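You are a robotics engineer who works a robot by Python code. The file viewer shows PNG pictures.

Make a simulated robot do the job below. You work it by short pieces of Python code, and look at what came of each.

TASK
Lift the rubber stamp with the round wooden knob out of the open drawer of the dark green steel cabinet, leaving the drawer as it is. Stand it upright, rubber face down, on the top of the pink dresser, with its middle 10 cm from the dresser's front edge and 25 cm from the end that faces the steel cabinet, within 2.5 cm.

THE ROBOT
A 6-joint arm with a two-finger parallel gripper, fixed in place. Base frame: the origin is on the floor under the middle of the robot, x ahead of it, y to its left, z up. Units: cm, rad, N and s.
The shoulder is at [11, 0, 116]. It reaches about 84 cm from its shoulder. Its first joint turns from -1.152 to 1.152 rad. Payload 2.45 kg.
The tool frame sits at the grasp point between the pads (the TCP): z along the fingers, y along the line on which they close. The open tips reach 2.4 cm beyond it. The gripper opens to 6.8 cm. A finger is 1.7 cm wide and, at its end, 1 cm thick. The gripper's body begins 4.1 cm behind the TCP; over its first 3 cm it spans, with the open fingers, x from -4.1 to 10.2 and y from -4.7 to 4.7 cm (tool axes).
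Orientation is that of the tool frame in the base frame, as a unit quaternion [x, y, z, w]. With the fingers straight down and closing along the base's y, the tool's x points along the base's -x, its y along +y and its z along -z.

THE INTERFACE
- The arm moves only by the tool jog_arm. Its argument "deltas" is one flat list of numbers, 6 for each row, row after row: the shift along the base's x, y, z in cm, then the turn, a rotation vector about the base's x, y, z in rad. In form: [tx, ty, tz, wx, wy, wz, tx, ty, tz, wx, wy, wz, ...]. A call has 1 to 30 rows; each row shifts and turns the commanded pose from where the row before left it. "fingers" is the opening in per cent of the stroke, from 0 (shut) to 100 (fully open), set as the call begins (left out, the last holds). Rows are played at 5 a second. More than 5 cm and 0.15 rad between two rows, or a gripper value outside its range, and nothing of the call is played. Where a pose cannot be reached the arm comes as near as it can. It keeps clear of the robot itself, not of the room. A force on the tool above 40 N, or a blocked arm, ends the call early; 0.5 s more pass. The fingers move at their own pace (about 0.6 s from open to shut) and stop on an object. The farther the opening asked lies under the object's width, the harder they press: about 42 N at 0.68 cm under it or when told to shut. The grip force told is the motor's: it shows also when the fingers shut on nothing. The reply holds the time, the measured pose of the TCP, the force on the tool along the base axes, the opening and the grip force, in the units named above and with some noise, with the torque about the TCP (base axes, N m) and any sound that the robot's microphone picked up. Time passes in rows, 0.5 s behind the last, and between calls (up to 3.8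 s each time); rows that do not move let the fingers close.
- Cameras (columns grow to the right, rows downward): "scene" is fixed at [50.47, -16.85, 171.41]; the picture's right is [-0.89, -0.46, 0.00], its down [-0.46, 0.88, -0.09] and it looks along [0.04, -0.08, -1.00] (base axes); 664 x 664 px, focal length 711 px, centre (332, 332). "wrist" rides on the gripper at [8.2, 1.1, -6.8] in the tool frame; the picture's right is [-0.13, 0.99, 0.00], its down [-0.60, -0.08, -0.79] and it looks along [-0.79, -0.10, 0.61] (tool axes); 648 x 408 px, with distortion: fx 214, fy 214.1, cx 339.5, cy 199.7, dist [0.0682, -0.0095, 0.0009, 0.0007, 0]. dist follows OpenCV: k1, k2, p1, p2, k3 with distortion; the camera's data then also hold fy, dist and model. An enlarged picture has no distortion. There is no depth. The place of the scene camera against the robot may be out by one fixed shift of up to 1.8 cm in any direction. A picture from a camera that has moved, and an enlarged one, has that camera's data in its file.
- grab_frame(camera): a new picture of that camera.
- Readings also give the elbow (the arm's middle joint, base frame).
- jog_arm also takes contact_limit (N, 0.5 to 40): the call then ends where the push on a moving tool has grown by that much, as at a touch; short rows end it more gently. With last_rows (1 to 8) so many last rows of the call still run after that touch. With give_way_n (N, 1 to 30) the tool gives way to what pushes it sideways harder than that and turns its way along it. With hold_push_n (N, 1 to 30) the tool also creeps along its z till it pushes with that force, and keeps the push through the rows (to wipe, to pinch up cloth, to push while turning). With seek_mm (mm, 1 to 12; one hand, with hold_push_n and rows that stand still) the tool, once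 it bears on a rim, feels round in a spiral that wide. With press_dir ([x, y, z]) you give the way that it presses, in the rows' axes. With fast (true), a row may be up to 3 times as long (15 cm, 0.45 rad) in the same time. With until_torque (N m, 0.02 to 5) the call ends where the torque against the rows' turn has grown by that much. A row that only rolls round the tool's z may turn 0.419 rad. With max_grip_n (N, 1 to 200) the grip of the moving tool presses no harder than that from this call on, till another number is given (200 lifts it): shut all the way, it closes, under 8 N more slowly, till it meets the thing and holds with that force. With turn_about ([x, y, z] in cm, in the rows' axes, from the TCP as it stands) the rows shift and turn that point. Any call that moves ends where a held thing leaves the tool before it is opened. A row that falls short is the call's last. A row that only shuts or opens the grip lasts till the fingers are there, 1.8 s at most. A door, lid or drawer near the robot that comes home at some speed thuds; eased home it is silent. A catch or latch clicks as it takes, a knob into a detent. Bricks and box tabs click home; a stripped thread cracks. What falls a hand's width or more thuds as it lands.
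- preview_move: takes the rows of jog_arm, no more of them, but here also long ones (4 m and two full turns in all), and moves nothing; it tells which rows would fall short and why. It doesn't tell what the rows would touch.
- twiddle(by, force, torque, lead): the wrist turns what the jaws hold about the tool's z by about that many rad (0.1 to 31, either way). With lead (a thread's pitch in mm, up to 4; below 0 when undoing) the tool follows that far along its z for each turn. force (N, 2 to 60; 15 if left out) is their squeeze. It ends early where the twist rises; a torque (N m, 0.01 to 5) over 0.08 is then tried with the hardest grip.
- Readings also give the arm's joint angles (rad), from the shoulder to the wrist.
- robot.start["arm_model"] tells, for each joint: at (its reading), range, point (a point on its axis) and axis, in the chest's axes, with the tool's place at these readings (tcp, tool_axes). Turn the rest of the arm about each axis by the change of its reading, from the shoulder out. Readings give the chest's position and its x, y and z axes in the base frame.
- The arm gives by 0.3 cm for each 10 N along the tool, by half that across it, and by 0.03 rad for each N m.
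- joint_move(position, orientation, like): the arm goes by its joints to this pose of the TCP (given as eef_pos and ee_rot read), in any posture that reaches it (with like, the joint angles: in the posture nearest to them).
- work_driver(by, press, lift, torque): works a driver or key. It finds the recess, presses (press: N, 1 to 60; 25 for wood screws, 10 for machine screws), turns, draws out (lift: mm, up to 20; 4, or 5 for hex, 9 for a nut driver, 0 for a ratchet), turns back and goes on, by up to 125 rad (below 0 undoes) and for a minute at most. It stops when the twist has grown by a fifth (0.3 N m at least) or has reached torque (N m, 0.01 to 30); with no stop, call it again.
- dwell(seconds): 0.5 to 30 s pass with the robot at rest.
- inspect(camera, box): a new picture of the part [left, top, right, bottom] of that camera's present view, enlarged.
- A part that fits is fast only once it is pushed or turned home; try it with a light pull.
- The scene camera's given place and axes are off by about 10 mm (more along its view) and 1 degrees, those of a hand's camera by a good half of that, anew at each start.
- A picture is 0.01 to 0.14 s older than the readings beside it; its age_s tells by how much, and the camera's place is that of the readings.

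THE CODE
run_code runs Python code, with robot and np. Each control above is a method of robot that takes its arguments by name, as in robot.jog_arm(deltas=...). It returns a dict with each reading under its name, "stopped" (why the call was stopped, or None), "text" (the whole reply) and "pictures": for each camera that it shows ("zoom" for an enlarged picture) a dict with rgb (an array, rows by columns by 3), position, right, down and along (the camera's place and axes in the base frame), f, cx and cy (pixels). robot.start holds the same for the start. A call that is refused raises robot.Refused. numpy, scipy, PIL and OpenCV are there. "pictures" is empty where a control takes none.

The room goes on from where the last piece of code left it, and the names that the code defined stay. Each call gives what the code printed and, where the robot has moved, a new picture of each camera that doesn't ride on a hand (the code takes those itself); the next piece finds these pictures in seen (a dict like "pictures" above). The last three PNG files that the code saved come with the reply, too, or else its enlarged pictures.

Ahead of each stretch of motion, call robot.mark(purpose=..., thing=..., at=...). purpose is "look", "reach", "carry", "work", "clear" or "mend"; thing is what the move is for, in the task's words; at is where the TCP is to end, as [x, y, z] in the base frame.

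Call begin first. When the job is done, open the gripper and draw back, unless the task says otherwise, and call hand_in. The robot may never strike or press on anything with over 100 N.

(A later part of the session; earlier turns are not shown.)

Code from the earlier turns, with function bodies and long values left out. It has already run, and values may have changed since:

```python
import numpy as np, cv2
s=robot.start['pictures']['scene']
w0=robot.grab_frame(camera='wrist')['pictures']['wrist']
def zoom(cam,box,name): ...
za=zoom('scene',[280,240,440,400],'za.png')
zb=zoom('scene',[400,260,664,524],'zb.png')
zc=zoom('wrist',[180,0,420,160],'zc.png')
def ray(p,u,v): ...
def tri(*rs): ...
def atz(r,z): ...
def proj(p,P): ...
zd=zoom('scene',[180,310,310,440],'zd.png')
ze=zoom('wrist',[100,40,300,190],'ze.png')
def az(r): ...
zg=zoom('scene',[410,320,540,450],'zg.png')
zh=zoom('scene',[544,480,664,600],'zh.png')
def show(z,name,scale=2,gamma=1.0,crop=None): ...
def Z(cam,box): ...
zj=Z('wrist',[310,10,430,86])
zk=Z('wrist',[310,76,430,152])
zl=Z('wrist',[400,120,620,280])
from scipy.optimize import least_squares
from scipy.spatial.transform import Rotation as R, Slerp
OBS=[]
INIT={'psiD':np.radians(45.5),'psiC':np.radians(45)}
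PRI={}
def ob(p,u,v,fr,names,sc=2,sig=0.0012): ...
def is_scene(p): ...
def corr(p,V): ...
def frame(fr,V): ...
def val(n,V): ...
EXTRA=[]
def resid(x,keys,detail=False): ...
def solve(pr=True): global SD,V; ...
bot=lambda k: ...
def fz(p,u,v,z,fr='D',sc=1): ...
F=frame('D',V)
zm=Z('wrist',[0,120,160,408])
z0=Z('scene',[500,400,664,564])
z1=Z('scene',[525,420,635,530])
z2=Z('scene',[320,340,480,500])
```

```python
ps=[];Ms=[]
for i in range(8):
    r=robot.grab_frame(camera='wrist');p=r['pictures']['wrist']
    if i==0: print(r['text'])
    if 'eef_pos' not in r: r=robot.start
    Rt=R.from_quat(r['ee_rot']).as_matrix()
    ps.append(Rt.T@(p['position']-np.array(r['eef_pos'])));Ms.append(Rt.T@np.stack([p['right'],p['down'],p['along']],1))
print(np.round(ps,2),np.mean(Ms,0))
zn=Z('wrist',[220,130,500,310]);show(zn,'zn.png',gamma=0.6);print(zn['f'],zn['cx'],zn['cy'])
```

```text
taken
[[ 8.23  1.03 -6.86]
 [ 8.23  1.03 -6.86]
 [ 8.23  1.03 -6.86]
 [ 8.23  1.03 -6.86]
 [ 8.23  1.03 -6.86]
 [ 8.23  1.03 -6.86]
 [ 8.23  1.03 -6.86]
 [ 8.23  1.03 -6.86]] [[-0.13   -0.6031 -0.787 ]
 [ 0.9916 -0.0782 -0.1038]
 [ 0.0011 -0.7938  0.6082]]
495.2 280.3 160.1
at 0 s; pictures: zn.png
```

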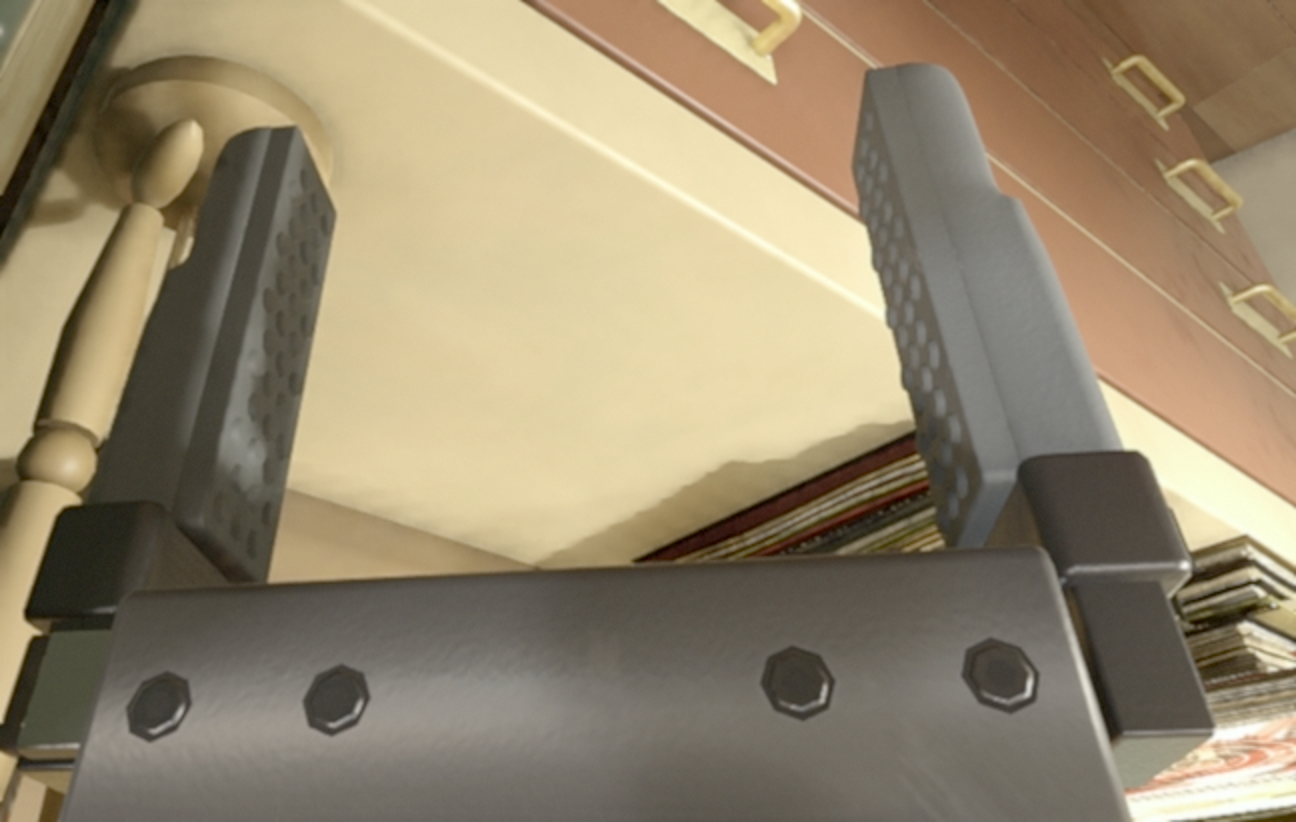

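```python
CAMP=np.array([8.23,1.06,-6.82]);CAMM=np.mean(Ms,0)
def toolpic(p):
    q=dict(p);q['position']=CAMP;q['right'],q['down'],q['along']=CAMM.T;return q
tn=toolpic(zn)
INIT.update(fw=.85,fzt=2.4,fy=3.395,sx=2,sz=-5,sy1=2,sy2=3.5,fzb=-3)
PRI.update(fw=(.85,.05),fzt=(2.4,.06),fy=(3.4,.04))
neg=lambda k:(lambda V:-V[k])
ob(tn,297,127,'B',('fw',neg('fy'),'fzt'),sig=.003);ob(tn,337,212,'B',(neg('fw'),neg('fy'),'fzt'),sig=.003)
ob(tn,866,69,'B',('fw','fy','fzt'),sig=.003);ob(tn,852,167,'B',(neg('fw'),'fy','fzt'),sig=.003)
ob(tn,195,527,'B',('fw',neg('fy'),'fzb'),sig=.006);ob(tn,982,482,'B',('fw','fy','fzb'),sig=.006)
ob(tn,268,580,'B',(neg('fw'),neg('fy'),None),sig=.003);ob(tn,945,545,'B',(neg('fw'),'fy',None),sig=.003)
for uv,y in [((159,706),neg('sy2')),((337,699),neg('sy1')),((798,682),'sy1'),((1001,675),'sy2')]: ob(tn,*uv,'B',('sx',y,'sz'),sig=.002)
solve()
# arm model
am=robot.start['arm_model'];CH=np.array([11,0,116.])
AT=np.array(am['at']);PT=np.array(am['point'])+CH;AX=np.array(am['axis']);RG=np.array(am['range'])
TCP0=np.array(am['tcp'])+CH;TA=np.array(am['tool_axes']).T
def fk(q,allT=False):
    Rm=np.eye(3);t=np.zeros(3);Ts=[]
    for i in range(7):
        if i!=2:
            Ri=R.from_rotvec(AX[i]/np.linalg.norm(AX[i])*(q[i]-AT[i])).as_matrix()
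            t=t+Rm@(PT[i]-Ri@PT[i]);Rm=Rm@Ri
        Ts.append((Rm.copy(),t.copy()))
    return Ts if allT else (Rm@TCP0+t,Rm@TA)
def ik(P,Rm,q0):
    def f(x):
        q=np.insert(x,2,0);p,r=fk(q);return np.r_[p-P,20*R.from_matrix(r@Rm.T).as_rotvec()]
    r=least_squares(f,np.delete(q0,2));return np.insert(r.x,2,0),np.linalg.norm(r.fun)
R0=R.from_quat([0,1,0,0])
def ori(yaw,tilt): # wrist leans toward azimuth yaw (deg), camera side raised
    return R.from_euler('z',yaw,degrees=True)*R.from_euler('y',tilt,degrees=True)*R0
FC=frame('C',V);FD=frame('D',V)
for yaw,tilt in [(18,30),(10,30),(25,30)]:
    o=ori(yaw,tilt).as_matrix()
    for Pc in [(4.6,-33.4,104),(6,-34,115)]:
        P=FC@Pc-0.6*o[:,2];print(yaw,tilt,P.round(1),*[np.round(x,2) for x in ik(P,o,AT)])
T=FD@[V['aE']+25,V['nF']-10,V['zT']+5.8]
for yaw,tilt in [(135,30),(140,30),(145,30),(150,30),(145,27),(145,33)]:
    o=ori(yaw,tilt).as_matrix();P=T-0.6*o[:,2];print(yaw,tilt,P.round(1),*[np.round(x,2) for x in ik(P,o,np.array([.25,1.4,0,.8,0,.6,-2.6]))])
```

```text
big ('aE', 'nF', 'zT') (380.5, 238.5) 2.1
cost 14.097114557724714
psiD 0.781±0.004; psiC 0.780±0.006; st0 -1.145±0.181; sr0 0.008±0.001; wt0 -0.213±0.046; wr0 -0.005±0.002; st1 0.508±0.211; sr1 -0.006±0.001; wt1 -0.160±0.061; wr1 -0.000±0.004; st2 0.939±0.748; sr2 0.003±0.004; wt2 -0.239±0.147; wr2 -0.002±0.003; aE 16.597±0.228; nF -59.124±0.285; zT 76.325±0.366; aO 18.770±0.232; zO 70.352±0.413; aP0 31.856±0.296; aP1 44.921±0.400; nP -58.652±0.271; zp1 64.170±0.430; zp2 47.143±0.584; zp3 30.063±0.736; zp4 12.955±0.909; hp 3.637±0.121; aQ1 124.731±1.212; nf1 -57.696±0.212; nf2 -43.700±0.194; zB 1.290±1.787; aC 15.206±0.291; nC -47.103±0.215; zS 97.176±0.223; zCT 127.387±0.552; aCi 13.458±0.299; aW 12.706±0.290; zW0 97.588±0.388; zW1 106.656±0.597; aWi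 12.284±0.300; fw 0.795±0.023; fzt 2.397±0.059; fy 3.407±0.037; sx 1.720±0.160; sz -4.783±0.115; sy1 1.577±0.042; sy2 2.876±0.074; fzb -2.941±0.098
18 30 [ 27.  -20.4 104.5] [ 0.63  0.18  0.    2.36 -0.51  0.99 -0.57] 0.0
18 30 [ 28.5 -19.9 115.5] [ 0.58 -0.06  0.    2.23 -0.41  1.34 -0.73] 0.0
10 30 [ 27.  -20.5 104.5] [ 0.65  0.21  0.    2.33 -0.45  1.02 -0.51] 0.0
10 30 [ 28.5 -19.9 115.5] [ 0.61 -0.03  0.    2.2  -0.37  1.38 -0.64] 0.0
25 30 [ 27.  -20.4 104.5] [ 0.61  0.16  0.    2.4  -0.56  0.95 -0.63] 0.0
25 30 [ 28.4 -19.8 115.5] [ 0.56 -0.09  0.    2.25 -0.45  1.3  -0.81] 0.0
135 30 [ 78.  -19.6  82.6] [ 0.22  1.54  0.    0.6  -0.49  0.61 -2.22] 0.0
140 30 [ 78.  -19.6  82.6] [ 0.23  1.52  0.    0.65 -0.45  0.54 -2.33] 0.0
145 30 [ 78.  -19.6  82.6] [ 0.24  1.5   0.    0.69 -0.39  0.49 -2.46] 0.0
150 30 [ 77.9 -19.6  82.6] [ 0.25  1.48  0.    0.72 -0.31  0.45 -2.62] 0.0
145 27 [ 78.  -19.6  82.7] [ 0.24  1.53  0.    0.61 -0.3   0.58 -2.56] 0.0
145 33 [ 77.9 -19.6  82.6] [ 0.23  1.47  0.    0.76 -0.52  0.42 -2.34] 0.0
at 0 s; pictures: none, as the robot has not moved
```

```python
from scipy.interpolate import CubicSpline, PchipInterpolator
def boxpts(x,y,z,st=0.8):
    g=[np.linspace(a,b,max(2,int((b-a)/st)+1)) for a,b in (x,y,z)]
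    P=np.stack(np.meshgrid(*g,indexing='ij'),-1);m=np.ones(P.shape[:3],bool);m[1:-1,1:-1,1:-1]=False
    return P[m]
def handparts(w):
    h=w/2
    return {'fing':np.vstack([boxpts((-.85,.85),(h,h+1.0),(0.8,2.4)),boxpts((-.85,.85),(-h-1.0,-h),(0.8,2.4)),boxpts((-1,1),(h,h+1.3),(-4.1,.8)),boxpts((-1,1),(-h-1.3,-h),(-4.1,.8))]),
      'rail':boxpts((-1.8,1.8),(-max(h+1.3,3.4),max(h+1.3,3.4)),(-6,-4.1)),'body':boxpts((-4.1,3.6),(-3.6,3.6),(-14,-5.5)),'cam':boxpts((3,10.2),(-1.5,3.6),(-10,-4.5))}
ax6=AX[5];ax5=AX[4];up5=np.cross(ax5,ax6)
L=lambda P,o:o+P@np.array([ax5,ax6,up5])
WR=np.vstack([L(boxpts((-3,3),(-3.5,3.5),(-2.7,2.7)),PT[5]),L(boxpts((-1.3,1.3),(-5.2,-3.5),(-1.3,1.3)),PT[5]),L(boxpts((-7,-2),(-6.5,-3.5),(-1.5,2.5)),PT[5])])
FA=L(boxpts((-30,-4),(-3.8,3.8),(-3.8,3.8),1.5),PT[5])
OB={'cab':((-35,15.3),(-110,-47.1),(0,127.5)),'handle':((-22,5),(-47.2,-44.3),(115,123)),'latch':((5,9),(-47.2,-46.1),(115,123)),'side':((12.25,12.75),(-47,-28.3),(97.5,106.8)),
 'fwall':((-32,12.7),(-28.9,-28.3),(97.5,106.8)),'panel':((-33,13.5),(-28.4,-27),(97,110.8)),'dhandle':((-22,5),(-27,-24),(101,107)),'floor':((-32,12.7),(-47,-28),(97.5,98.3)),'canvas':((-15,17),(-62,-55),(127,165)),
 'manikin':((15,28),(-74,-63),(76,122)),'dresser':((16.6,140),(-110,-59),(0,76.3)),'books':((57,100),(-88,-57),(76,100)),'box':((25,90),(-110,-92.5),(76,110))}
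def clear(Ps,Rs,w,held=None,q0=None):
    q=AT.copy() if q0 is None else np.array(q0);hp=handparts(w)
    if held is not None: hp['held']=held
    for i,(P,Rr) in enumerate(zip(Ps,Rs)):
        m=Rr.as_matrix();q,e=ik(P,m,q);Rm,t=fk(q,True)[4]
        parts={k:v@m.T+P for k,v in hp.items()};parts['wrist']=WR@Rm.T+t;parts['fore']=FA@Rm.T+t
        res=[]
        for k,v in parts.items():
            c=v@FC
            for n,b in OB.items():
                b=np.array(b);res.append((round(float(np.linalg.norm(np.maximum(0,np.maximum(b[:,0]-c,c-b[:,1])),axis=1).min()),1),k,n))
        res.sort();print(i,(FC.T@P).round(1),q.round(2),round(e,2),res[:3])
def path(W,n,e0=0.25,e1=0.3):
    # W rows: a,n,z,yaw,tilt ; eased timing
    W=np.array(W,float);d=np.sqrt((np.diff(W[:,:3],axis=0)**2).sum(1)+(np.radians(np.diff(W[:,3:],axis=0))**2).sum(1)*400)
    u=np.r_[0,np.cumsum(d)]/d.sum();sp=CubicSpline(u,W[:,:3],bc_type='natural');so=PchipInterpolator(u,W[:,3:])
    t=(np.arange(n)+.5)/n;v=np.minimum(1,np.minimum(t/e0,(1-t)/e1));v=np.sin(v*np.pi/2);uu=np.r_[0,np.cumsum(v)]/v.sum()
    return sp(uu)@FC.T,[ori(*x) for x in so(np.clip(uu,0,1))]
def rows(Ps,Rs):
    return np.array([np.r_[Ps[i+1]-Ps[i],(Rs[i+1]*Rs[i].inv()).as_rotvec()] for i in range(len(Ps)-1)])
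cmdP=np.array([47.14,-17.52,98.0]);c=FC.T@cmdP
W1=[(*c,0,0),(22.6,-42.3,102.5,2,7),(20.8,-38.8,109.5,10,19),(15.5,-37.2,112.8,16,27),(9.6,-35.9,112.3,18,30)]
Ps,Rs=path(W1,18);clear(Ps,Rs,6.8)
D1=rows(Ps,Rs);print(np.linalg.norm(D1[:,:3],axis=1).max(),np.linalg.norm(D1[:,3:],axis=1).max())
print(robot.preview_move(deltas=D1.ravel().tolist())['text'])
```

```text
0 [ 21.2 -45.6  98. ] [ 0.45  0.52  0.    2.01 -0.    0.61 -0.45] 0.0 [(0.0, 'wrist', 'cab'), (0.1, 'cam', 'side'), (1.3, 'rail', 'cab')]
1 [ 21.3 -45.4  98.2] [ 0.45  0.51  0.    2.02 -0.    0.62 -0.44] 0.0 [(0.0, 'wrist', 'cab'), (0.3, 'cam', 'side'), (1.4, 'rail', 'cab')]
2 [ 21.6 -44.9  99. ] [ 0.43  0.49  0.    2.02 -0.02  0.66 -0.42] 0.0 [(0.4, 'wrist', 'cab'), (0.6, 'cam', 'side'), (1.8, 'rail', 'cab')]
3 [ 22.  -44.  100.1] [ 0.41  0.46  0.    2.03 -0.03  0.71 -0.39] 0.0 [(1.0, 'cam', 'side'), (1.3, 'wrist', 'cab'), (2.4, 'rail', 'cab')]
4 [ 22.4 -43.  101.4] [ 0.38  0.42  0.    2.03 -0.05  0.78 -0.37] 0.0 [(1.5, 'cam', 'side'), (2.3, 'wrist', 'cab'), (3.3, 'rail', 'cab')]
5 [ 22.6 -42.  102.9] [ 0.36  0.39  0.    2.03 -0.07  0.85 -0.35] 0.0 [(2.7, 'cam', 'side'), (3.3, 'wrist', 'cab'), (4.1, 'fing', 'cab')]
6 [ 22.7 -41.1 104.5] [ 0.34  0.35  0.    2.03 -0.09  0.93 -0.34] 0.0 [(4.0, 'wrist', 'cab'), (4.4, 'cam', 'side'), (4.7, 'fing', 'cab')]
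7 [ 22.4 -40.3 106. ] [ 0.32  0.32  0.    2.02 -0.11  1.01 -0.35] 0.0 [(4.5, 'wrist', 'cab'), (5.1, 'fing', 'cab'), (5.1, 'rail', 'cab')]
8 [ 22.  -39.6 107.5] [ 0.32  0.29  0.    2.02 -0.13  1.08 -0.37] 0.0 [(4.9, 'wrist', 'cab'), (5.3, 'fing', 'cab'), (5.3, 'rail', 'cab')]
9 [ 21.2 -39.  109. ] [ 0.31  0.26  0.    2.02 -0.16  1.15 -0.39] 0.0 [(4.6, 'fing', 'side'), (5.0, 'wrist', 'cab'), (5.3, 'fing', 'cab')]
10 [ 20.1 -38.5 110.3] [ 0.32  0.23  0.    2.02 -0.18  1.21 -0.42] 0.0 [(3.9, 'fing', 'side'), (4.9, 'wrist', 'cab'), (5.1, 'fing', 'cab')]
11 [ 18.8 -38.  111.4] [ 0.33  0.2   0.    2.03 -0.22  1.26 -0.45] 0.0 [(3.6, 'fing', 'side'), (4.9, 'fing', 'cab'), (4.9, 'rail', 'cab')]
12 [ 17.2 -37.6 112.3] [ 0.35  0.17  0.    2.05 -0.25  1.3  -0.49] 0.0 [(3.6, 'fing', 'side'), (4.5, 'fing', 'cab'), (4.5, 'rail', 'cab')]
13 [ 15.5 -37.2 112.8] [ 0.37  0.14  0.    2.08 -0.29  1.32 -0.53] 0.0 [(3.5, 'fing', 'side'), (4.0, 'wrist', 'cab'), (4.1, 'rail', 'cab')]
14 [ 13.7 -36.8 112.9] [ 0.41  0.12  0.    2.11 -0.32  1.32 -0.56] 0.0 [(3.5, 'wrist', 'cab'), (3.6, 'fing', 'side'), (3.7, 'fing', 'panel')]
15 [ 12.1 -36.4 112.7] [ 0.44  0.1   0.    2.14 -0.35  1.31 -0.58] 0.0 [(3.3, 'fing', 'panel'), (3.4, 'wrist', 'cab'), (3.5, 'fing', 'side')]
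16 [ 10.7 -36.1 112.5] [ 0.47  0.09  0.    2.16 -0.37  1.29 -0.61] 0.0 [(3.0, 'fing', 'panel'), (3.1, 'wrist', 'cab'), (3.2, 'fing', 'side')]
17 [  9.9 -36.  112.4] [ 0.49  0.08  0.    2.18 -0.38  1.28 -0.62] 0.0 [(2.8, 'fing', 'panel'), (2.8, 'wrist', 'cab'), (3.2, 'fing', 'side')]
18 [  9.6 -35.9 112.3] [ 0.5   0.08  0.    2.19 -0.39  1.28 -0.62] 0.0 [(2.7, 'fing', 'panel'), (2.7, 'wrist', 'cab'), (3.2, 'fing', 'side')]
1.84767187565212 0.05751252872252342
every row is in reach
at 0 s; pictures: scene
```

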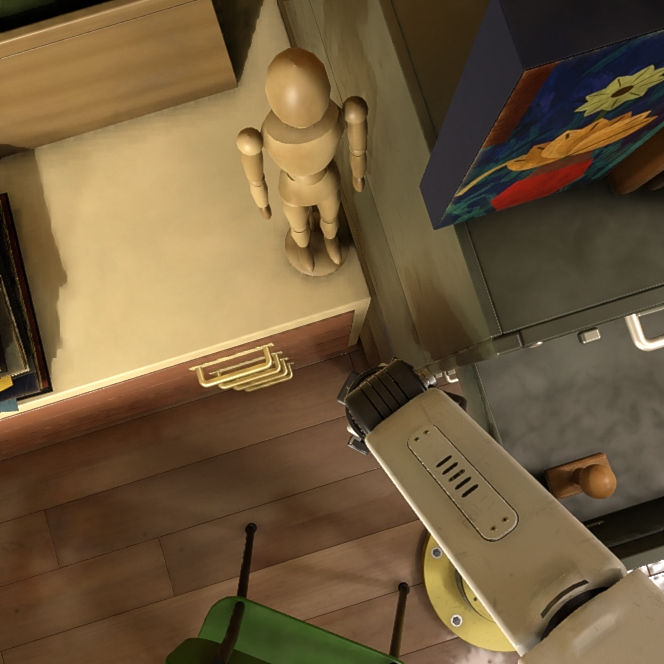

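```python
W1=[(*c,0,0),(22.6,-42.2,102.5,2,7),(20.8,-38.4,109.5,10,19),(15.3,-36.5,112.6,17,27),(9.2,-35.2,111.8,20,30)]
Ps,Rs=path(W1,16);D1=rows(Ps,Rs)
robot.mark(purpose='reach',thing='rubber stamp with the round wooden knob',at=[27.0,-20.4,104.5])
r1=robot.jog_arm(deltas=D1.ravel().tolist(),fingers=77)
print(r1['text']);cmdP=Ps[-1];cmdR=Rs[-1];print(cmdP,cmdR.as_quat())
w1=robot.grab_frame(camera='wrist')['pictures']['wrist'];show(w1,'w1.png',gamma=0.8)
print({k:v for k,v in w1.items() if k!='rgb'})
```

```text
t: 3.6
eef_pos: [31.17, -18.63, 111.71]
ee_rot: [-0.167, 0.952, -0.046, -0.254]
wrist_force: [0.2, -0.3, 0.3]
torque: [0.02, 0.02, 0.0]
gripper_width: 5.2
finger_force: 0.1
joint angles: [0.497, 0.058, 0.0, 2.229, -0.405, 1.244, -0.637]
elbow: [15.1, -2.3, 147.68]
joints allow a turn about the tool's z of: [3.491, -2.269]
chest position: [11.01, 0.0, 115.98]
chest axes: [[1.0, 0.0, 0.0], [0.0, 1.0, 0.0], [0.0, 0.0, 1.0]]
[ 31.29113346 -18.5619225  111.8       ] [-0.16773126  0.95125124 -0.04494346 -0.254887  ]
{'position': array([ 27.41, -18.75, 121.72]), 'right': array([-0.2306,  0.9708, -0.066 ]), 'down': array([0.8907, 0.2379, 0.3873]), 'along': array([ 0.3918,  0.0305, -0.9196]), 'f': 214.0, 'cx': 339.5, 'cy': 199.7, 'fy': 214.1, 'dist': array([ 0.0682, -0.0095,  0.0009,  0.0007,  0.    ]), 'model': 'radial', 'age_s': 0.019}
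at 4 s; pictures: scene, w1.png
```

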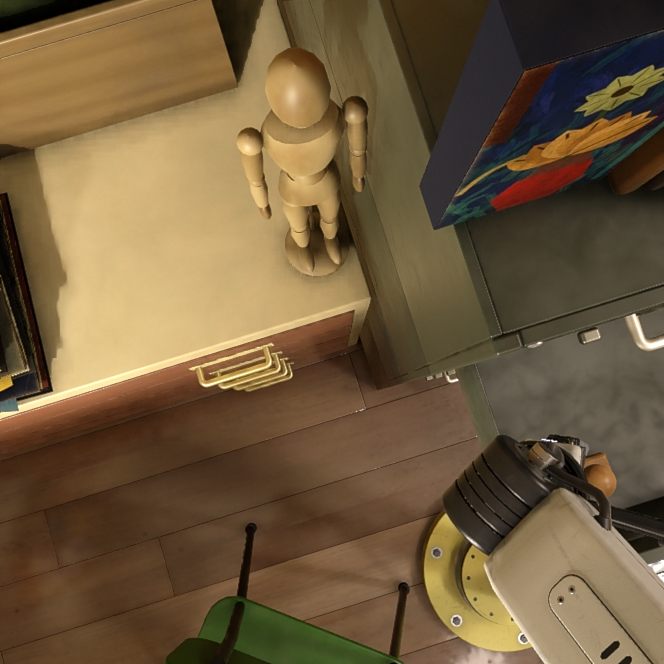

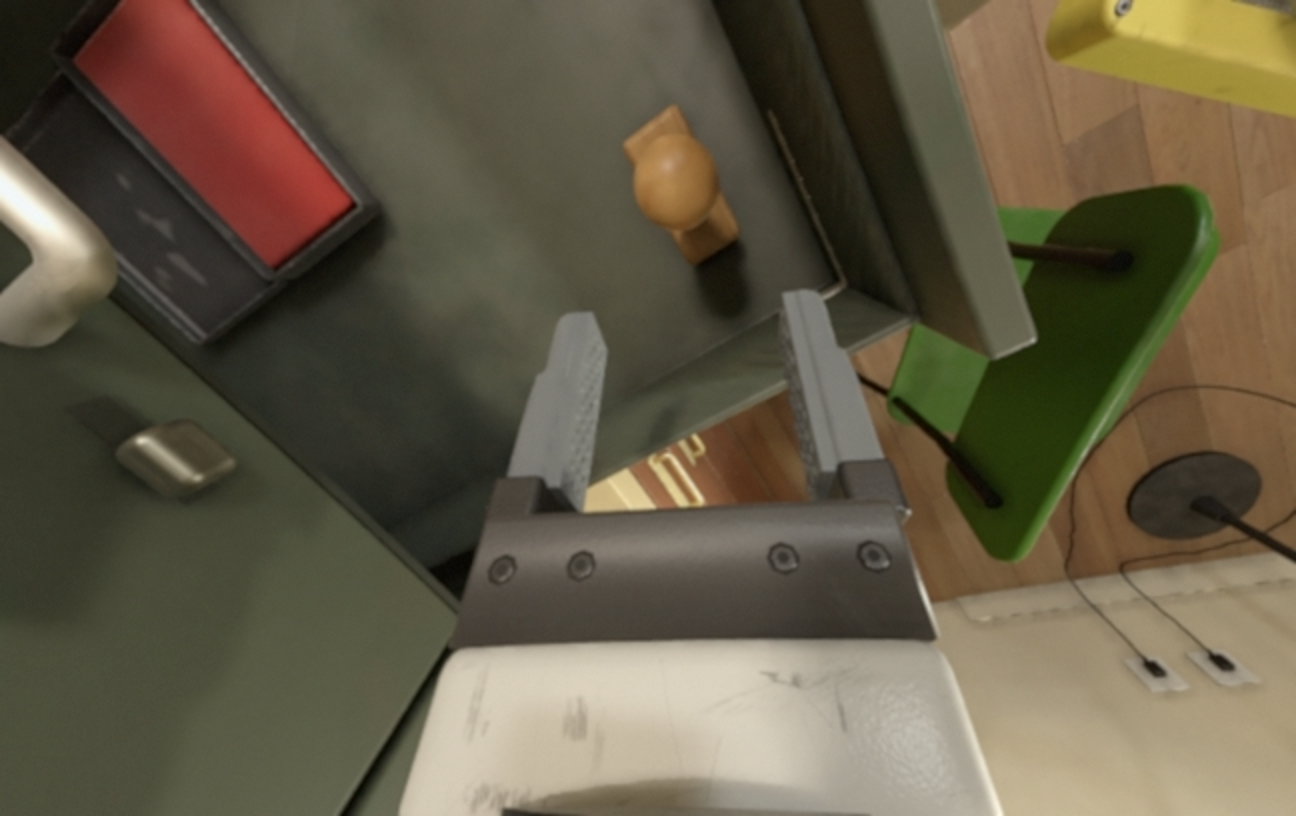

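```python
y1=Z('wrist',[260,42,420,143]);show(y1,'y1.png',gamma=0.8)
y2=Z('wrist',[380,90,540,191]);show(y2,'y2.png',gamma=0.7)
y3=Z('wrist',[270,195,380,265]);show(y3,'y3.png',gamma=0.9)
for z in (y1,y2,y3): print({k:v for k,v in z.items() if k!='rgb'})
```

```text
{'position': array([ 27.41, -18.75, 121.72]), 'right': array([-0.2306,  0.9708, -0.066 ]), 'down': array([0.8907, 0.2379, 0.3873]), 'along': array([ 0.3918,  0.0305, -0.9196]), 'f': 877.9, 'cx': 322.3, 'cy': 633.8, 'age_s': 0.019}
{'position': array([ 27.41, -18.75, 121.72]), 'right': array([-0.2306,  0.9708, -0.066 ]), 'down': array([0.8907, 0.2379, 0.3873]), 'along': array([ 0.3918,  0.0305, -0.9196]), 'f': 884.7, 'cx': -153.0, 'cy': 445.3, 'age_s': 0.019}
{'position': array([ 27.41, -18.75, 121.72]), 'right': array([-0.2306,  0.9708, -0.066 ]), 'down': array([0.8907, 0.2379, 0.3873]), 'along': array([ 0.3918,  0.0305, -0.9196]), 'f': 1265.0, 'cx': 408.7, 'cy': 27.6, 'age_s': 0.019}
at 4 s; pictures: y1.png, y2.png, y3.png
```

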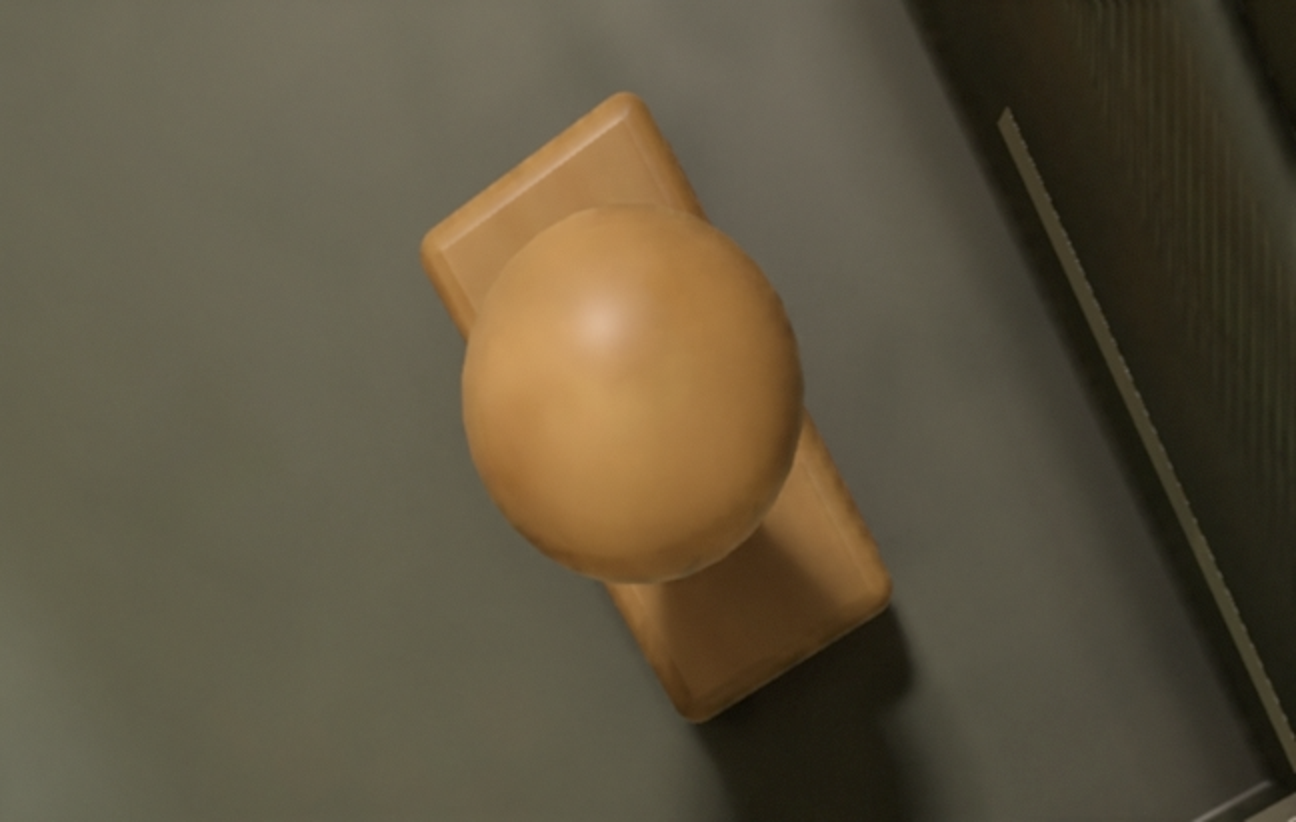

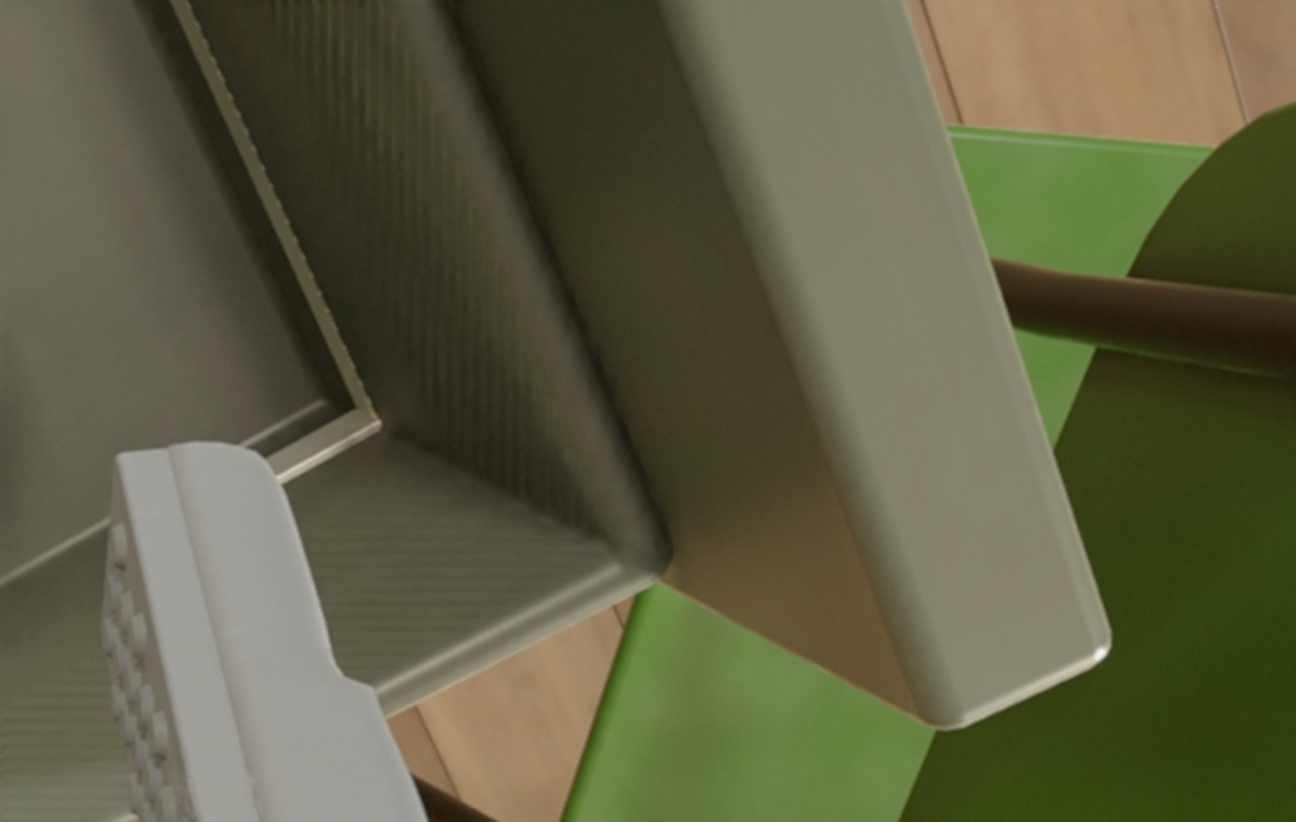

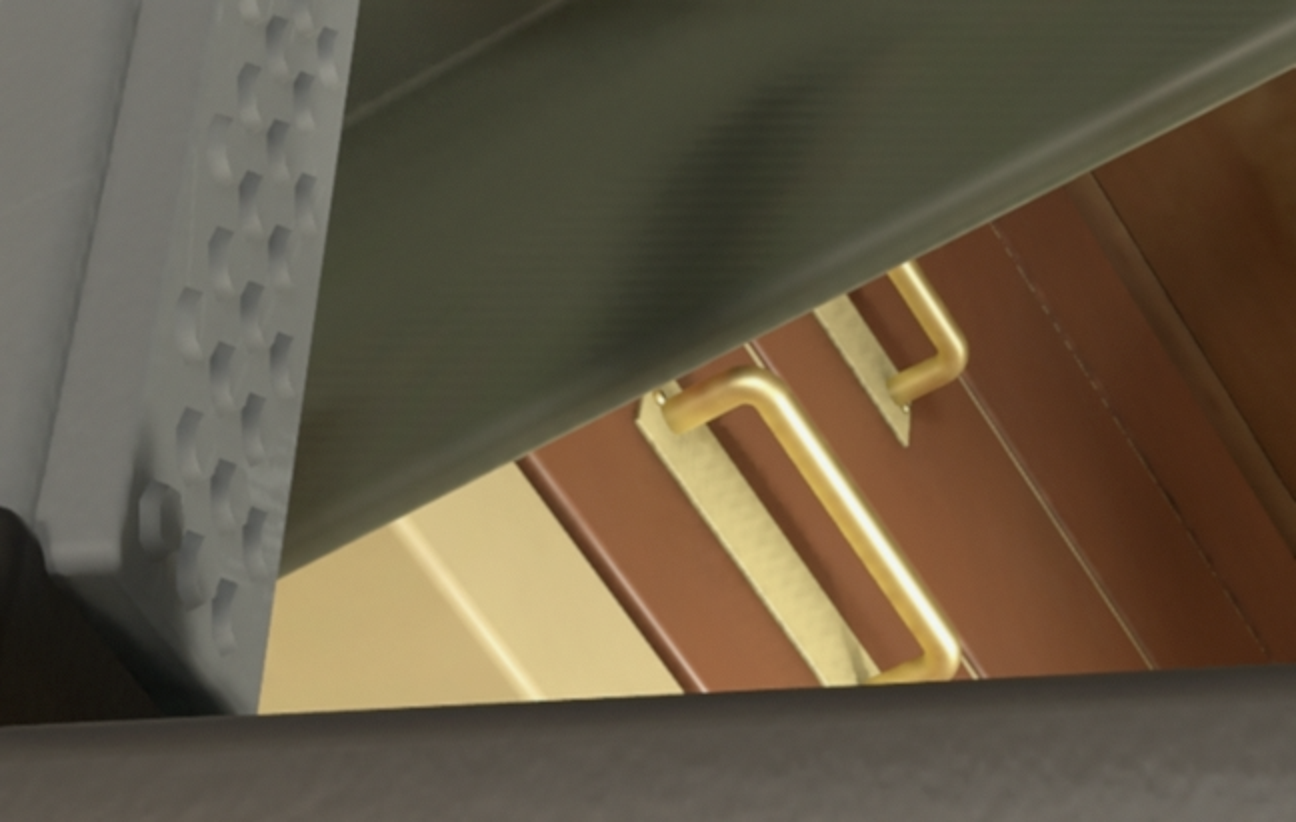

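```python
POSE={}
def addpose(p,name):
    POSE[tuple(np.round(p['position'],2))]=name
    for i in range(3):
        INIT[name+'t%d'%i]=0;INIT[name+'r%d'%i]=0;PRI[name+'t%d'%i]=(0,.05);PRI[name+'r%d'%i]=(0,.002)
def corr(p,V):
    k='s' if is_scene(p) else 'w'
    M=np.stack([p['right'],p['down'],p['along']],1)
    U,_,Vt=np.linalg.svd(M);M=U@Vt
    t=np.array([V[k+'t%d'%i] for i in range(3)]);r=np.array([V[k+'r%d'%i] for i in range(3)])
    n=POSE.get(tuple(np.round(p['position'],2)))
    if n and n+'t0' in V:
        t=t+np.array([V[n+'t%d'%i] for i in range(3)]);r=r+np.array([V[n+'r%d'%i] for i in range(3)])
    M2=M@R.from_rotvec(r).as_matrix()
    q=dict(p);q['position']=np.array(p['position'])+M@t;q['right'],q['down'],q['along']=M2.T
    return q
addpose(w0,'A');addpose(w1,'E')
INIT.update(ka=4.6,kn=-33.4,kz=104,kr=1.65,bl=2.7,bw=1.2,bz=100,nPi=-28.3,nPo=-27,zPan=110.5,zFl=98.3,nFl=-28.8,ga=4,gn=-28.8,gz=100)
SIL=[(z1,[(652,725),(672,640),(745,562),(850,531),(965,557),(1040,610),(1102,750),(1085,840),(1020,915),(900,955),(775,925),(700,865)],.0005),
     (y1,[(462,400),(482,305),(545,232),(630,204),(708,222),(775,292),(804,390),(790,475),(740,545),(640,583),(550,555),(490,490)],.002)]
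def sil(V):
    out=[];C=frame('C',V)@[V['ka'],V['kn'],V['kz']]
    for p,pts,sg in SIL:
        q=corr(p,V)
        for u,v in pts:
            o,d=ray(q,u/2,v/2);out.append((np.linalg.norm(np.cross(C-o,d))-V['kr'])/np.linalg.norm(C-o)/sg)
    return out
EXTRA.append(sil)
cn=lambda sa,sn:((lambda V:V['ka']+sa*V['bl']),(lambda V:V['kn']+sn*V['bw']),'bz')
ob(z1,298,642,'C',cn(1,-1),sig=.001);ob(z1,955,435,'C',cn(-1,-1),sig=.0006);ob(z1,398,930,'C',cn(1,1),sig=.001)
ob(y1,441,252,'C',cn(-1,-1),sig=.003);ob(y1,627,118,'C',cn(-1,1),sig=.003);ob(y1,872,585,'C',cn(1,1),sig=.006)
ob(y3,638,419,'D',('aP0','nP','zp1'));ob(y3,907,447,'D',('aP1','nP','zp2'));ob(y3,513,461,'D',(None,'nF','zO'));ob(y3,684,693,'D',(None,'nF','zO'))
ob(y3,402,524,'D',(None,'nF','zT'),sig=.003);ob(y3,1092,175,'D',(None,'nf1',0))
ob(y3,280,578,'C',('aW',None,'zW1'),sig=.004);ob(y3,1296,66,'C',('aW',None,'zW1'),sig=.004);ob(y2,668,578,'C',('aW','nPi','zW1'),sig=.006)
ob(zh,358,380,'C',(None,'nPi','zW1'),sc=1);ob(zh,664,359,'C',(None,'nPi','zPan'),sc=1,sig=.002);ob(zh,664,441,'C',(None,'nPo','zPan'),sc=1)
ob(y2,680,0,'C',(None,'nPi','zPan'),sig=.008);ob(y2,935,700,'C',(None,'nPi','zPan'),sig=.008);ob(y2,905,0,'C',(None,'nPo','zPan'),sig=.004);ob(y2,1108,625,'C',(None,'nPo','zPan'),sig=.004)
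ob(zh,205,235,'C',(None,'nFl','zFl'),sc=1);ob(zh,664,92,'C',(None,'nFl','zFl'),sc=1);ob(y2,135,0,'C',(None,'nFl','zFl'),sig=.004);ob(y1,905,0,'C',(None,'nFl','zFl'),sig=.004);ob(y2,0,585,'C',('aWi',None,'zFl'),sig=.006)
solve()
FC=frame('C',V);FD=frame('D',V)
K=FC@[V['ka'],V['kn'],V['kz']];print('knob',K, 'in tool',R.from_quat(r1['ee_rot']).inv().apply(K-r1['eef_pos']))
print('handle',[FC.T@tri(ray(corr(zb,V),*a),ray(corr(w1,V),*b))[0] for a,b in [((607,212),(42,130)),((455,207),(105,233))]])
```

```text
big ('aE', 'nF', 'zT') (380.5, 238.5) 2.1
cost 17.646303831648545
psiD 0.780±0.004; psiC 0.779±0.005; st0 -1.058±0.159; sr0 0.008±0.001; wt0 -0.208±0.038; wr0 -0.005±0.002; st1 0.598±0.158; sr1 -0.006±0.001; wt1 -0.156±0.064; wr1 -0.001±0.003; st2 1.219±0.334; sr2 0.004±0.004; wt2 -0.294±0.139; wr2 -0.001±0.002; aE 16.610±0.202; nF -58.972±0.182; zT 76.453±0.287; aO 18.774±0.206; zO 70.505±0.309; aP0 31.806±0.252; aP1 44.824±0.310; nP -58.508±0.177; zp1 64.307±0.313; zp2 47.341±0.410; zp3 30.316±0.519; zp4 13.256±0.659; hp 3.609±0.117; aQ1 124.370±0.841; nf1 -57.604±0.163; nf2 -43.612±0.157; zB 1.790±1.527; aC 15.208±0.225; nC -47.002±0.141; zS 97.237±0.200; zCT 127.266±0.434; aCi 13.464±0.233; aW 12.723±0.198; zW0 97.663±0.237; zW1 106.638±0.232; aWi 12.299±0.198; fw 0.798±0.023; fzt 2.398±0.059; fy 3.420±0.036; sx 1.716±0.158; sz -4.808±0.112; sy1 1.588±0.040; sy2 2.895±0.071; fzb -2.962±0.096; At0 0.003±0.047; Ar0 0.001±0.002; At1 -0.016±0.049; Ar1 -0.000±0.002; At2 0.000±0.049; Ar2 0.000±0.002; Et0 -0.009±0.048; Er0 -0.001±0.002; Et1 0.011±0.049; Er1 0.000±0.002; Et2 -0.011±0.049; Er2 -0.000±0.002; ka 4.484±0.177; kn -33.268±0.076; kz 103.681±0.252; kr 1.589±0.014; bl 2.809±0.036; bw 1.219±0.030; bz 99.300±0.287; nPi -28.214±0.118; nPo -27.166±0.158; zPan 110.506±0.320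; zFl 97.603±0.604; nFl -28.662±0.151; ga 4.000±300.000; gn -28.800±300.000; gz 100.000±300.000
knob [ 26.56789373 -20.51902083 103.68078225] in tool [ 0.3052224  -0.18413838  9.43869969]
handle [array([  0.24846118, -44.43390448, 112.7       ]), array([  4.89027008, -46.06672724, 113.08      ])]
at 4 s; pictures: none, as the robot has not moved
```

```python
OB['handle']=((-22,1.8),(-47.2,-43.8),(111.8,114));OB['latch']=((3,5.5),(-47.2,-45.9),(111.5,114));OB['panel']=((-33,13.4),(-28.3,-27),(97,110.7))
Rg=ori(20,30);zg_=Rg.as_matrix()[:,2];G=K-0.6*zg_;print(G)
n=6;Pd=[cmdP+(G-cmdP)*u for u in np.linspace(0,1,n)]
clear(Pd,[Rg]*n,5.2,q0=r1['joint angles'])
held=(boxpts((V['ka']-3.1,V['ka']+3.1),(V['kn']-1.5,V['kn']+1.5),(97.8,99.3))@FC.T-G)@Rg.as_matrix()
g=FC.T@G
T=FD@[V['aE']+25,V['nF']-10,V['zT']+5.7];Rp=ori(145,30);TP=T-0.6*Rp.as_matrix()[:,2];tp=FC.T@TP;print(T,TP,tp)
W2=[(*g,20,30),(g[0]+.3,g[1]-.3,108.5,20,30),(g[0]+2.2,g[1]-.9,114.3,20,30),(12.5,-34.5,117.3,28,30),(21,-35.5,116.5,48,30),(31,-42,110,85,30),(38.5,-55,99.5,122,30),(tp[0]-.5,tp[1]+2.5,89.5,142,30),(tp[0],tp[1],tp[2]+3,145,30)]
Ps,Rs=path(W2,30,0.25,0.25);clear(Ps,Rs,3.2,held,q0=r1['joint angles'])
D2=rows(Ps,Rs);print(np.linalg.norm(D2[:,:3],axis=1).max(),np.linalg.norm(D2[:,3:],axis=1).max())
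```

```text
[ 26.84980151 -20.41641479 104.20039749]
0 [  9.2 -35.2 111.8] [ 0.5   0.06  0.    2.23 -0.41  1.25 -0.64] 0.0 [(2.8, 'fing', 'panel'), (3.2, 'fing', 'side'), (3.3, 'wrist', 'cab')]
1 [  8.3 -34.8 110.3] [ 0.52  0.08  0.    2.26 -0.42  1.19 -0.63] 0.0 [(2.5, 'fing', 'panel'), (2.6, 'fing', 'fwall'), (3.0, 'fing', 'side')]
2 [  7.4 -34.5 108.8] [ 0.55  0.1   0.    2.3  -0.44  1.14 -0.63] 0.0 [(1.5, 'fing', 'fwall'), (2.1, 'fing', 'panel'), (2.8, 'fing', 'side')]
3 [  6.5 -34.1 107.2] [ 0.57  0.12  0.    2.33 -0.47  1.08 -0.62] 0.0 [(1.1, 'fing', 'fwall'), (1.7, 'fing', 'panel'), (2.7, 'rail', 'panel')]
4 [  5.6 -33.8 105.7] [ 0.6   0.15  0.    2.35 -0.5   1.02 -0.6 ] 0.0 [(0.8, 'fing', 'fwall'), (1.4, 'fing', 'panel'), (1.6, 'body', 'side')]
5 [  4.8 -33.4 104.2] [ 0.62  0.18  0.    2.38 -0.53  0.97 -0.58] 0.0 [(0.3, 'body', 'side'), (0.4, 'fing', 'fwall'), (0.7, 'cam', 'panel')]
[ 78.09047765 -19.75790893  82.15261027] [ 77.84473204 -19.585836    82.67222552] [ 41.62354188 -68.63590926  82.67222552]
0 [  4.8 -33.4 104.2] [ 0.62  0.18  0.    2.38 -0.53  0.97 -0.58] 0.0 [(0.0, 'held', 'floor'), (0.3, 'body', 'side'), (0.7, 'cam', 'panel')]
1 [  4.8 -33.4 104.6] [ 0.62  0.17  0.    2.38 -0.52  0.98 -0.59] 0.0 [(0.0, 'held', 'floor'), (0.6, 'body', 'side'), (1.0, 'cam', 'panel')]
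2 [  4.8 -33.5 105.7] [ 0.62  0.14  0.    2.37 -0.51  1.01 -0.62] 0.0 [(1.0, 'held', 'floor'), (1.4, 'fing', 'fwall'), (1.6, 'body', 'side')]
3 [  5.  -33.6 107.6] [ 0.62  0.09  0.    2.35 -0.49  1.07 -0.65] 0.0 [(1.5, 'fing', 'fwall'), (2.1, 'fing', 'panel'), (2.8, 'rail', 'panel')]
4 [  5.3 -33.8 110.1] [ 0.61  0.03  0.    2.32 -0.46  1.15 -0.69] 0.0 [(2.4, 'fing', 'fwall'), (2.4, 'fing', 'panel'), (3.3, 'held', 'fwall')]
5 [  6.2 -34.2 113. ] [ 0.58 -0.02  0.    2.27 -0.44  1.25 -0.72] 0.0 [(2.8, 'fing', 'panel'), (3.2, 'held', 'side'), (3.6, 'held', 'fwall')]
6 [  8.1 -34.4 115.5] [ 0.52 -0.05  0.    2.22 -0.41  1.34 -0.72] 0.0 [(2.6, 'held', 'side'), (4.2, 'fing', 'panel'), (4.4, 'held', 'fwall')]
7 [ 11.2 -34.5 117. ] [ 0.41 -0.06  0.    2.18 -0.4   1.39 -0.72] 0.0 [(3.8, 'held', 'side'), (4.3, 'held', 'panel'), (5.2, 'fing', 'panel')]
8 [ 14.4 -34.6 117.6] [ 0.31 -0.04  0.    2.14 -0.39  1.42 -0.72] 0.0 [(4.4, 'held', 'side'), (4.7, 'held', 'panel'), (5.8, 'fing', 'panel')]
9 [ 17.3 -34.8 117.4] [ 0.21 -0.01  0.    2.11 -0.4   1.41 -0.74] 0.0 [(4.3, 'held', 'side'), (5.8, 'held', 'panel'), (6.7, 'fing', 'panel')]
10 [ 20.  -35.3 116.8] [ 0.14  0.03  0.    2.09 -0.42  1.37 -0.77] 0.0 [(5.1, 'held', 'side'), (7.5, 'held', 'panel'), (7.8, 'fing', 'panel')]
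11 [ 22.5 -36.  115.9] [ 0.08  0.08  0.    2.06 -0.45  1.33 -0.81] 0.0 [(6.6, 'held', 'side'), (8.8, 'cam', 'cab'), (9.4, 'fing', 'panel')]
12 [ 24.7 -37.  114.8] [ 0.04  0.13  0.    2.04 -0.48  1.28 -0.87] 0.0 [(7.8, 'cam', 'cab'), (8.5, 'held', 'side'), (10.3, 'held', 'cab')]
13 [ 26.7 -38.2 113.6] [ 0.01  0.19  0.    2.01 -0.52  1.21 -0.93] 0.0 [(7.7, 'cam', 'cab'), (10.5, 'held', 'side'), (10.9, 'held', 'cab')]
14 [ 28.6 -39.6 112.2] [-0.01  0.24  0.    1.98 -0.56  1.14 -1.  ] 0.0 [(8.6, 'cam', 'cab'), (11.5, 'held', 'cab'), (12.5, 'held', 'side')]
15 [ 30.3 -41.2 110.7] [-0.02  0.31  0.    1.95 -0.6   1.07 -1.07] 0.0 [(8.9, 'cam', 'cab'), (12.5, 'held', 'cab'), (13.7, 'fing', 'cab')]
16 [ 31.9 -43.  109.1] [-0.02  0.37  0.    1.91 -0.64  0.99 -1.14] 0.0 [(9.6, 'cam', 'cab'), (13.9, 'held', 'cab'), (14.1, 'fing', 'cab')]
17 [ 33.4 -44.9 107.5] [-0.01  0.43  0.    1.86 -0.68  0.92 -1.21] 0.0 [(11.1, 'cam', 'cab'), (12.3, 'cam', 'manikin'), (15.0, 'fing', 'cab')]
18 [ 34.7 -46.9 105.8] [ 0.01  0.5   0.    1.82 -0.72  0.84 -1.29] 0.0 [(10.7, 'cam', 'manikin'), (12.8, 'cam', 'cab'), (13.8, 'held', 'manikin')]
19 [ 36.  -49.1 104. ] [ 0.03  0.57  0.    1.76 -0.75  0.77 -1.37] 0.0 [(9.4, 'cam', 'manikin'), (12.3, 'held', 'manikin'), (14.1, 'fing', 'manikin')]
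20 [ 37.1 -51.4 102.3] [ 0.05  0.65  0.    1.7  -0.77  0.7  -1.46] 0.0 [(7.6, 'cam', 'manikin'), (11.2, 'held', 'manikin'), (12.3, 'fing', 'manikin')]
21 [ 38.1 -53.8 100.4] [ 0.08  0.73  0.    1.62 -0.78  0.63 -1.56] 0.0 [(6.2, 'cam', 'manikin'), (10.6, 'held', 'manikin'), (10.7, 'fing', 'manikin')]
22 [ 38.9 -56.3  98.6] [ 0.11  0.81  0.    1.53 -0.77  0.58 -1.67] 0.0 [(6.3, 'cam', 'manikin'), (9.6, 'fing', 'manikin'), (10.1, 'body', 'manikin')]
23 [ 39.6 -58.9  96.6] [ 0.14  0.9   0.    1.43 -0.74  0.53 -1.81] 0.0 [(7.4, 'cam', 'manikin'), (9.0, 'body', 'manikin'), (9.2, 'fing', 'manikin')]
24 [ 40.2 -61.4  94.6] [ 0.17  0.99  0.    1.32 -0.68  0.49 -1.96] 0.0 [(8.5, 'cam', 'manikin'), (8.7, 'body', 'manikin'), (9.0, 'rail', 'manikin')]
25 [ 40.6 -63.6  92.4] [ 0.19  1.09  0.    1.2  -0.61  0.47 -2.11] 0.0 [(8.4, 'wrist', 'manikin'), (9.0, 'body', 'manikin'), (9.0, 'cam', 'manikin')]
26 [ 41.  -65.5  90.4] [ 0.21  1.18  0.    1.09 -0.54  0.46 -2.24] 0.0 [(7.2, 'wrist', 'manikin'), (7.7, 'held', 'dresser'), (8.7, 'fore', 'manikin')]
27 [ 41.3 -66.9  88.5] [ 0.22  1.26  0.    0.98 -0.48  0.46 -2.34] 0.0 [(5.8, 'held', 'dresser'), (6.3, 'wrist', 'manikin'), (7.8, 'fore', 'manikin')]
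28 [ 41.5 -67.8  86.9] [ 0.23  1.34  0.    0.88 -0.43  0.47 -2.41] 0.0 [(4.2, 'held', 'dresser'), (5.7, 'wrist', 'manikin'), (7.3, 'fore', 'manikin')]
29 [ 41.6 -68.4  86. ] [ 0.24  1.38  0.    0.81 -0.4   0.49 -2.45] 0.0 [(3.3, 'held', 'dresser'), (5.4, 'wrist', 'manikin'), (7.0, 'fore', 'manikin')]
30 [ 41.6 -68.6  85.7] [ 0.24  1.4   0.    0.79 -0.4   0.49 -2.46] 0.0 [(3.0, 'held', 'dresser'), (5.3, 'wrist', 'manikin'), (6.9, 'fing', 'dresser')]
3.386308922110593 0.13183704657901318
at 4 s; pictures: none, as the robot has not moved
```

```python
def ease(n): 
    v=np.sin(np.pi*(np.arange(n)+.5)/n);return v/v.sum()
robot.mark(purpose='reach',thing='rubber stamp with the round wooden knob',at=G.round(2).tolist())
D=np.outer(ease(8),np.r_[G-cmdP,0,0,0])
r2=robot.jog_arm(deltas=D.ravel().tolist(),fingers=68);cmdP=G.copy()
print(r2['text'])
w2=robot.grab_frame(camera='wrist')['pictures']['wrist'];show(w2,'w2.png',gamma=0.8)
y4=Z('wrist',[200,90,470,261]);show(y4,'y4.png',gamma=0.8)
print('knob predicted',2*proj(corr(y4,V),K))
```

```text
t: 5.5
eef_pos: [26.73, -20.26, 104.41]
ee_rot: [-0.167, 0.952, -0.046, -0.254]
wrist_force: [0.4, -0.4, 0.6]
torque: [0.01, -0.01, 0.01]
gripper_width: 4.6
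finger_force: 0.1
joint angles: [0.623, 0.169, 0.0, 2.384, -0.524, 0.969, -0.586]
elbow: [17.37, -4.77, 146.82]
joints allow a turn about the tool's z of: [3.491, -2.269]
chest position: [11.01, 0.0, 115.98]
chest axes: [[1.0, 0.0, 0.0], [0.0, 1.0, 0.0], [0.0, 0.0, 1.0]]
knob predicted [684.15447816 462.69044021]
at 6 s; pictures: scene, w2.png, y4.png
```

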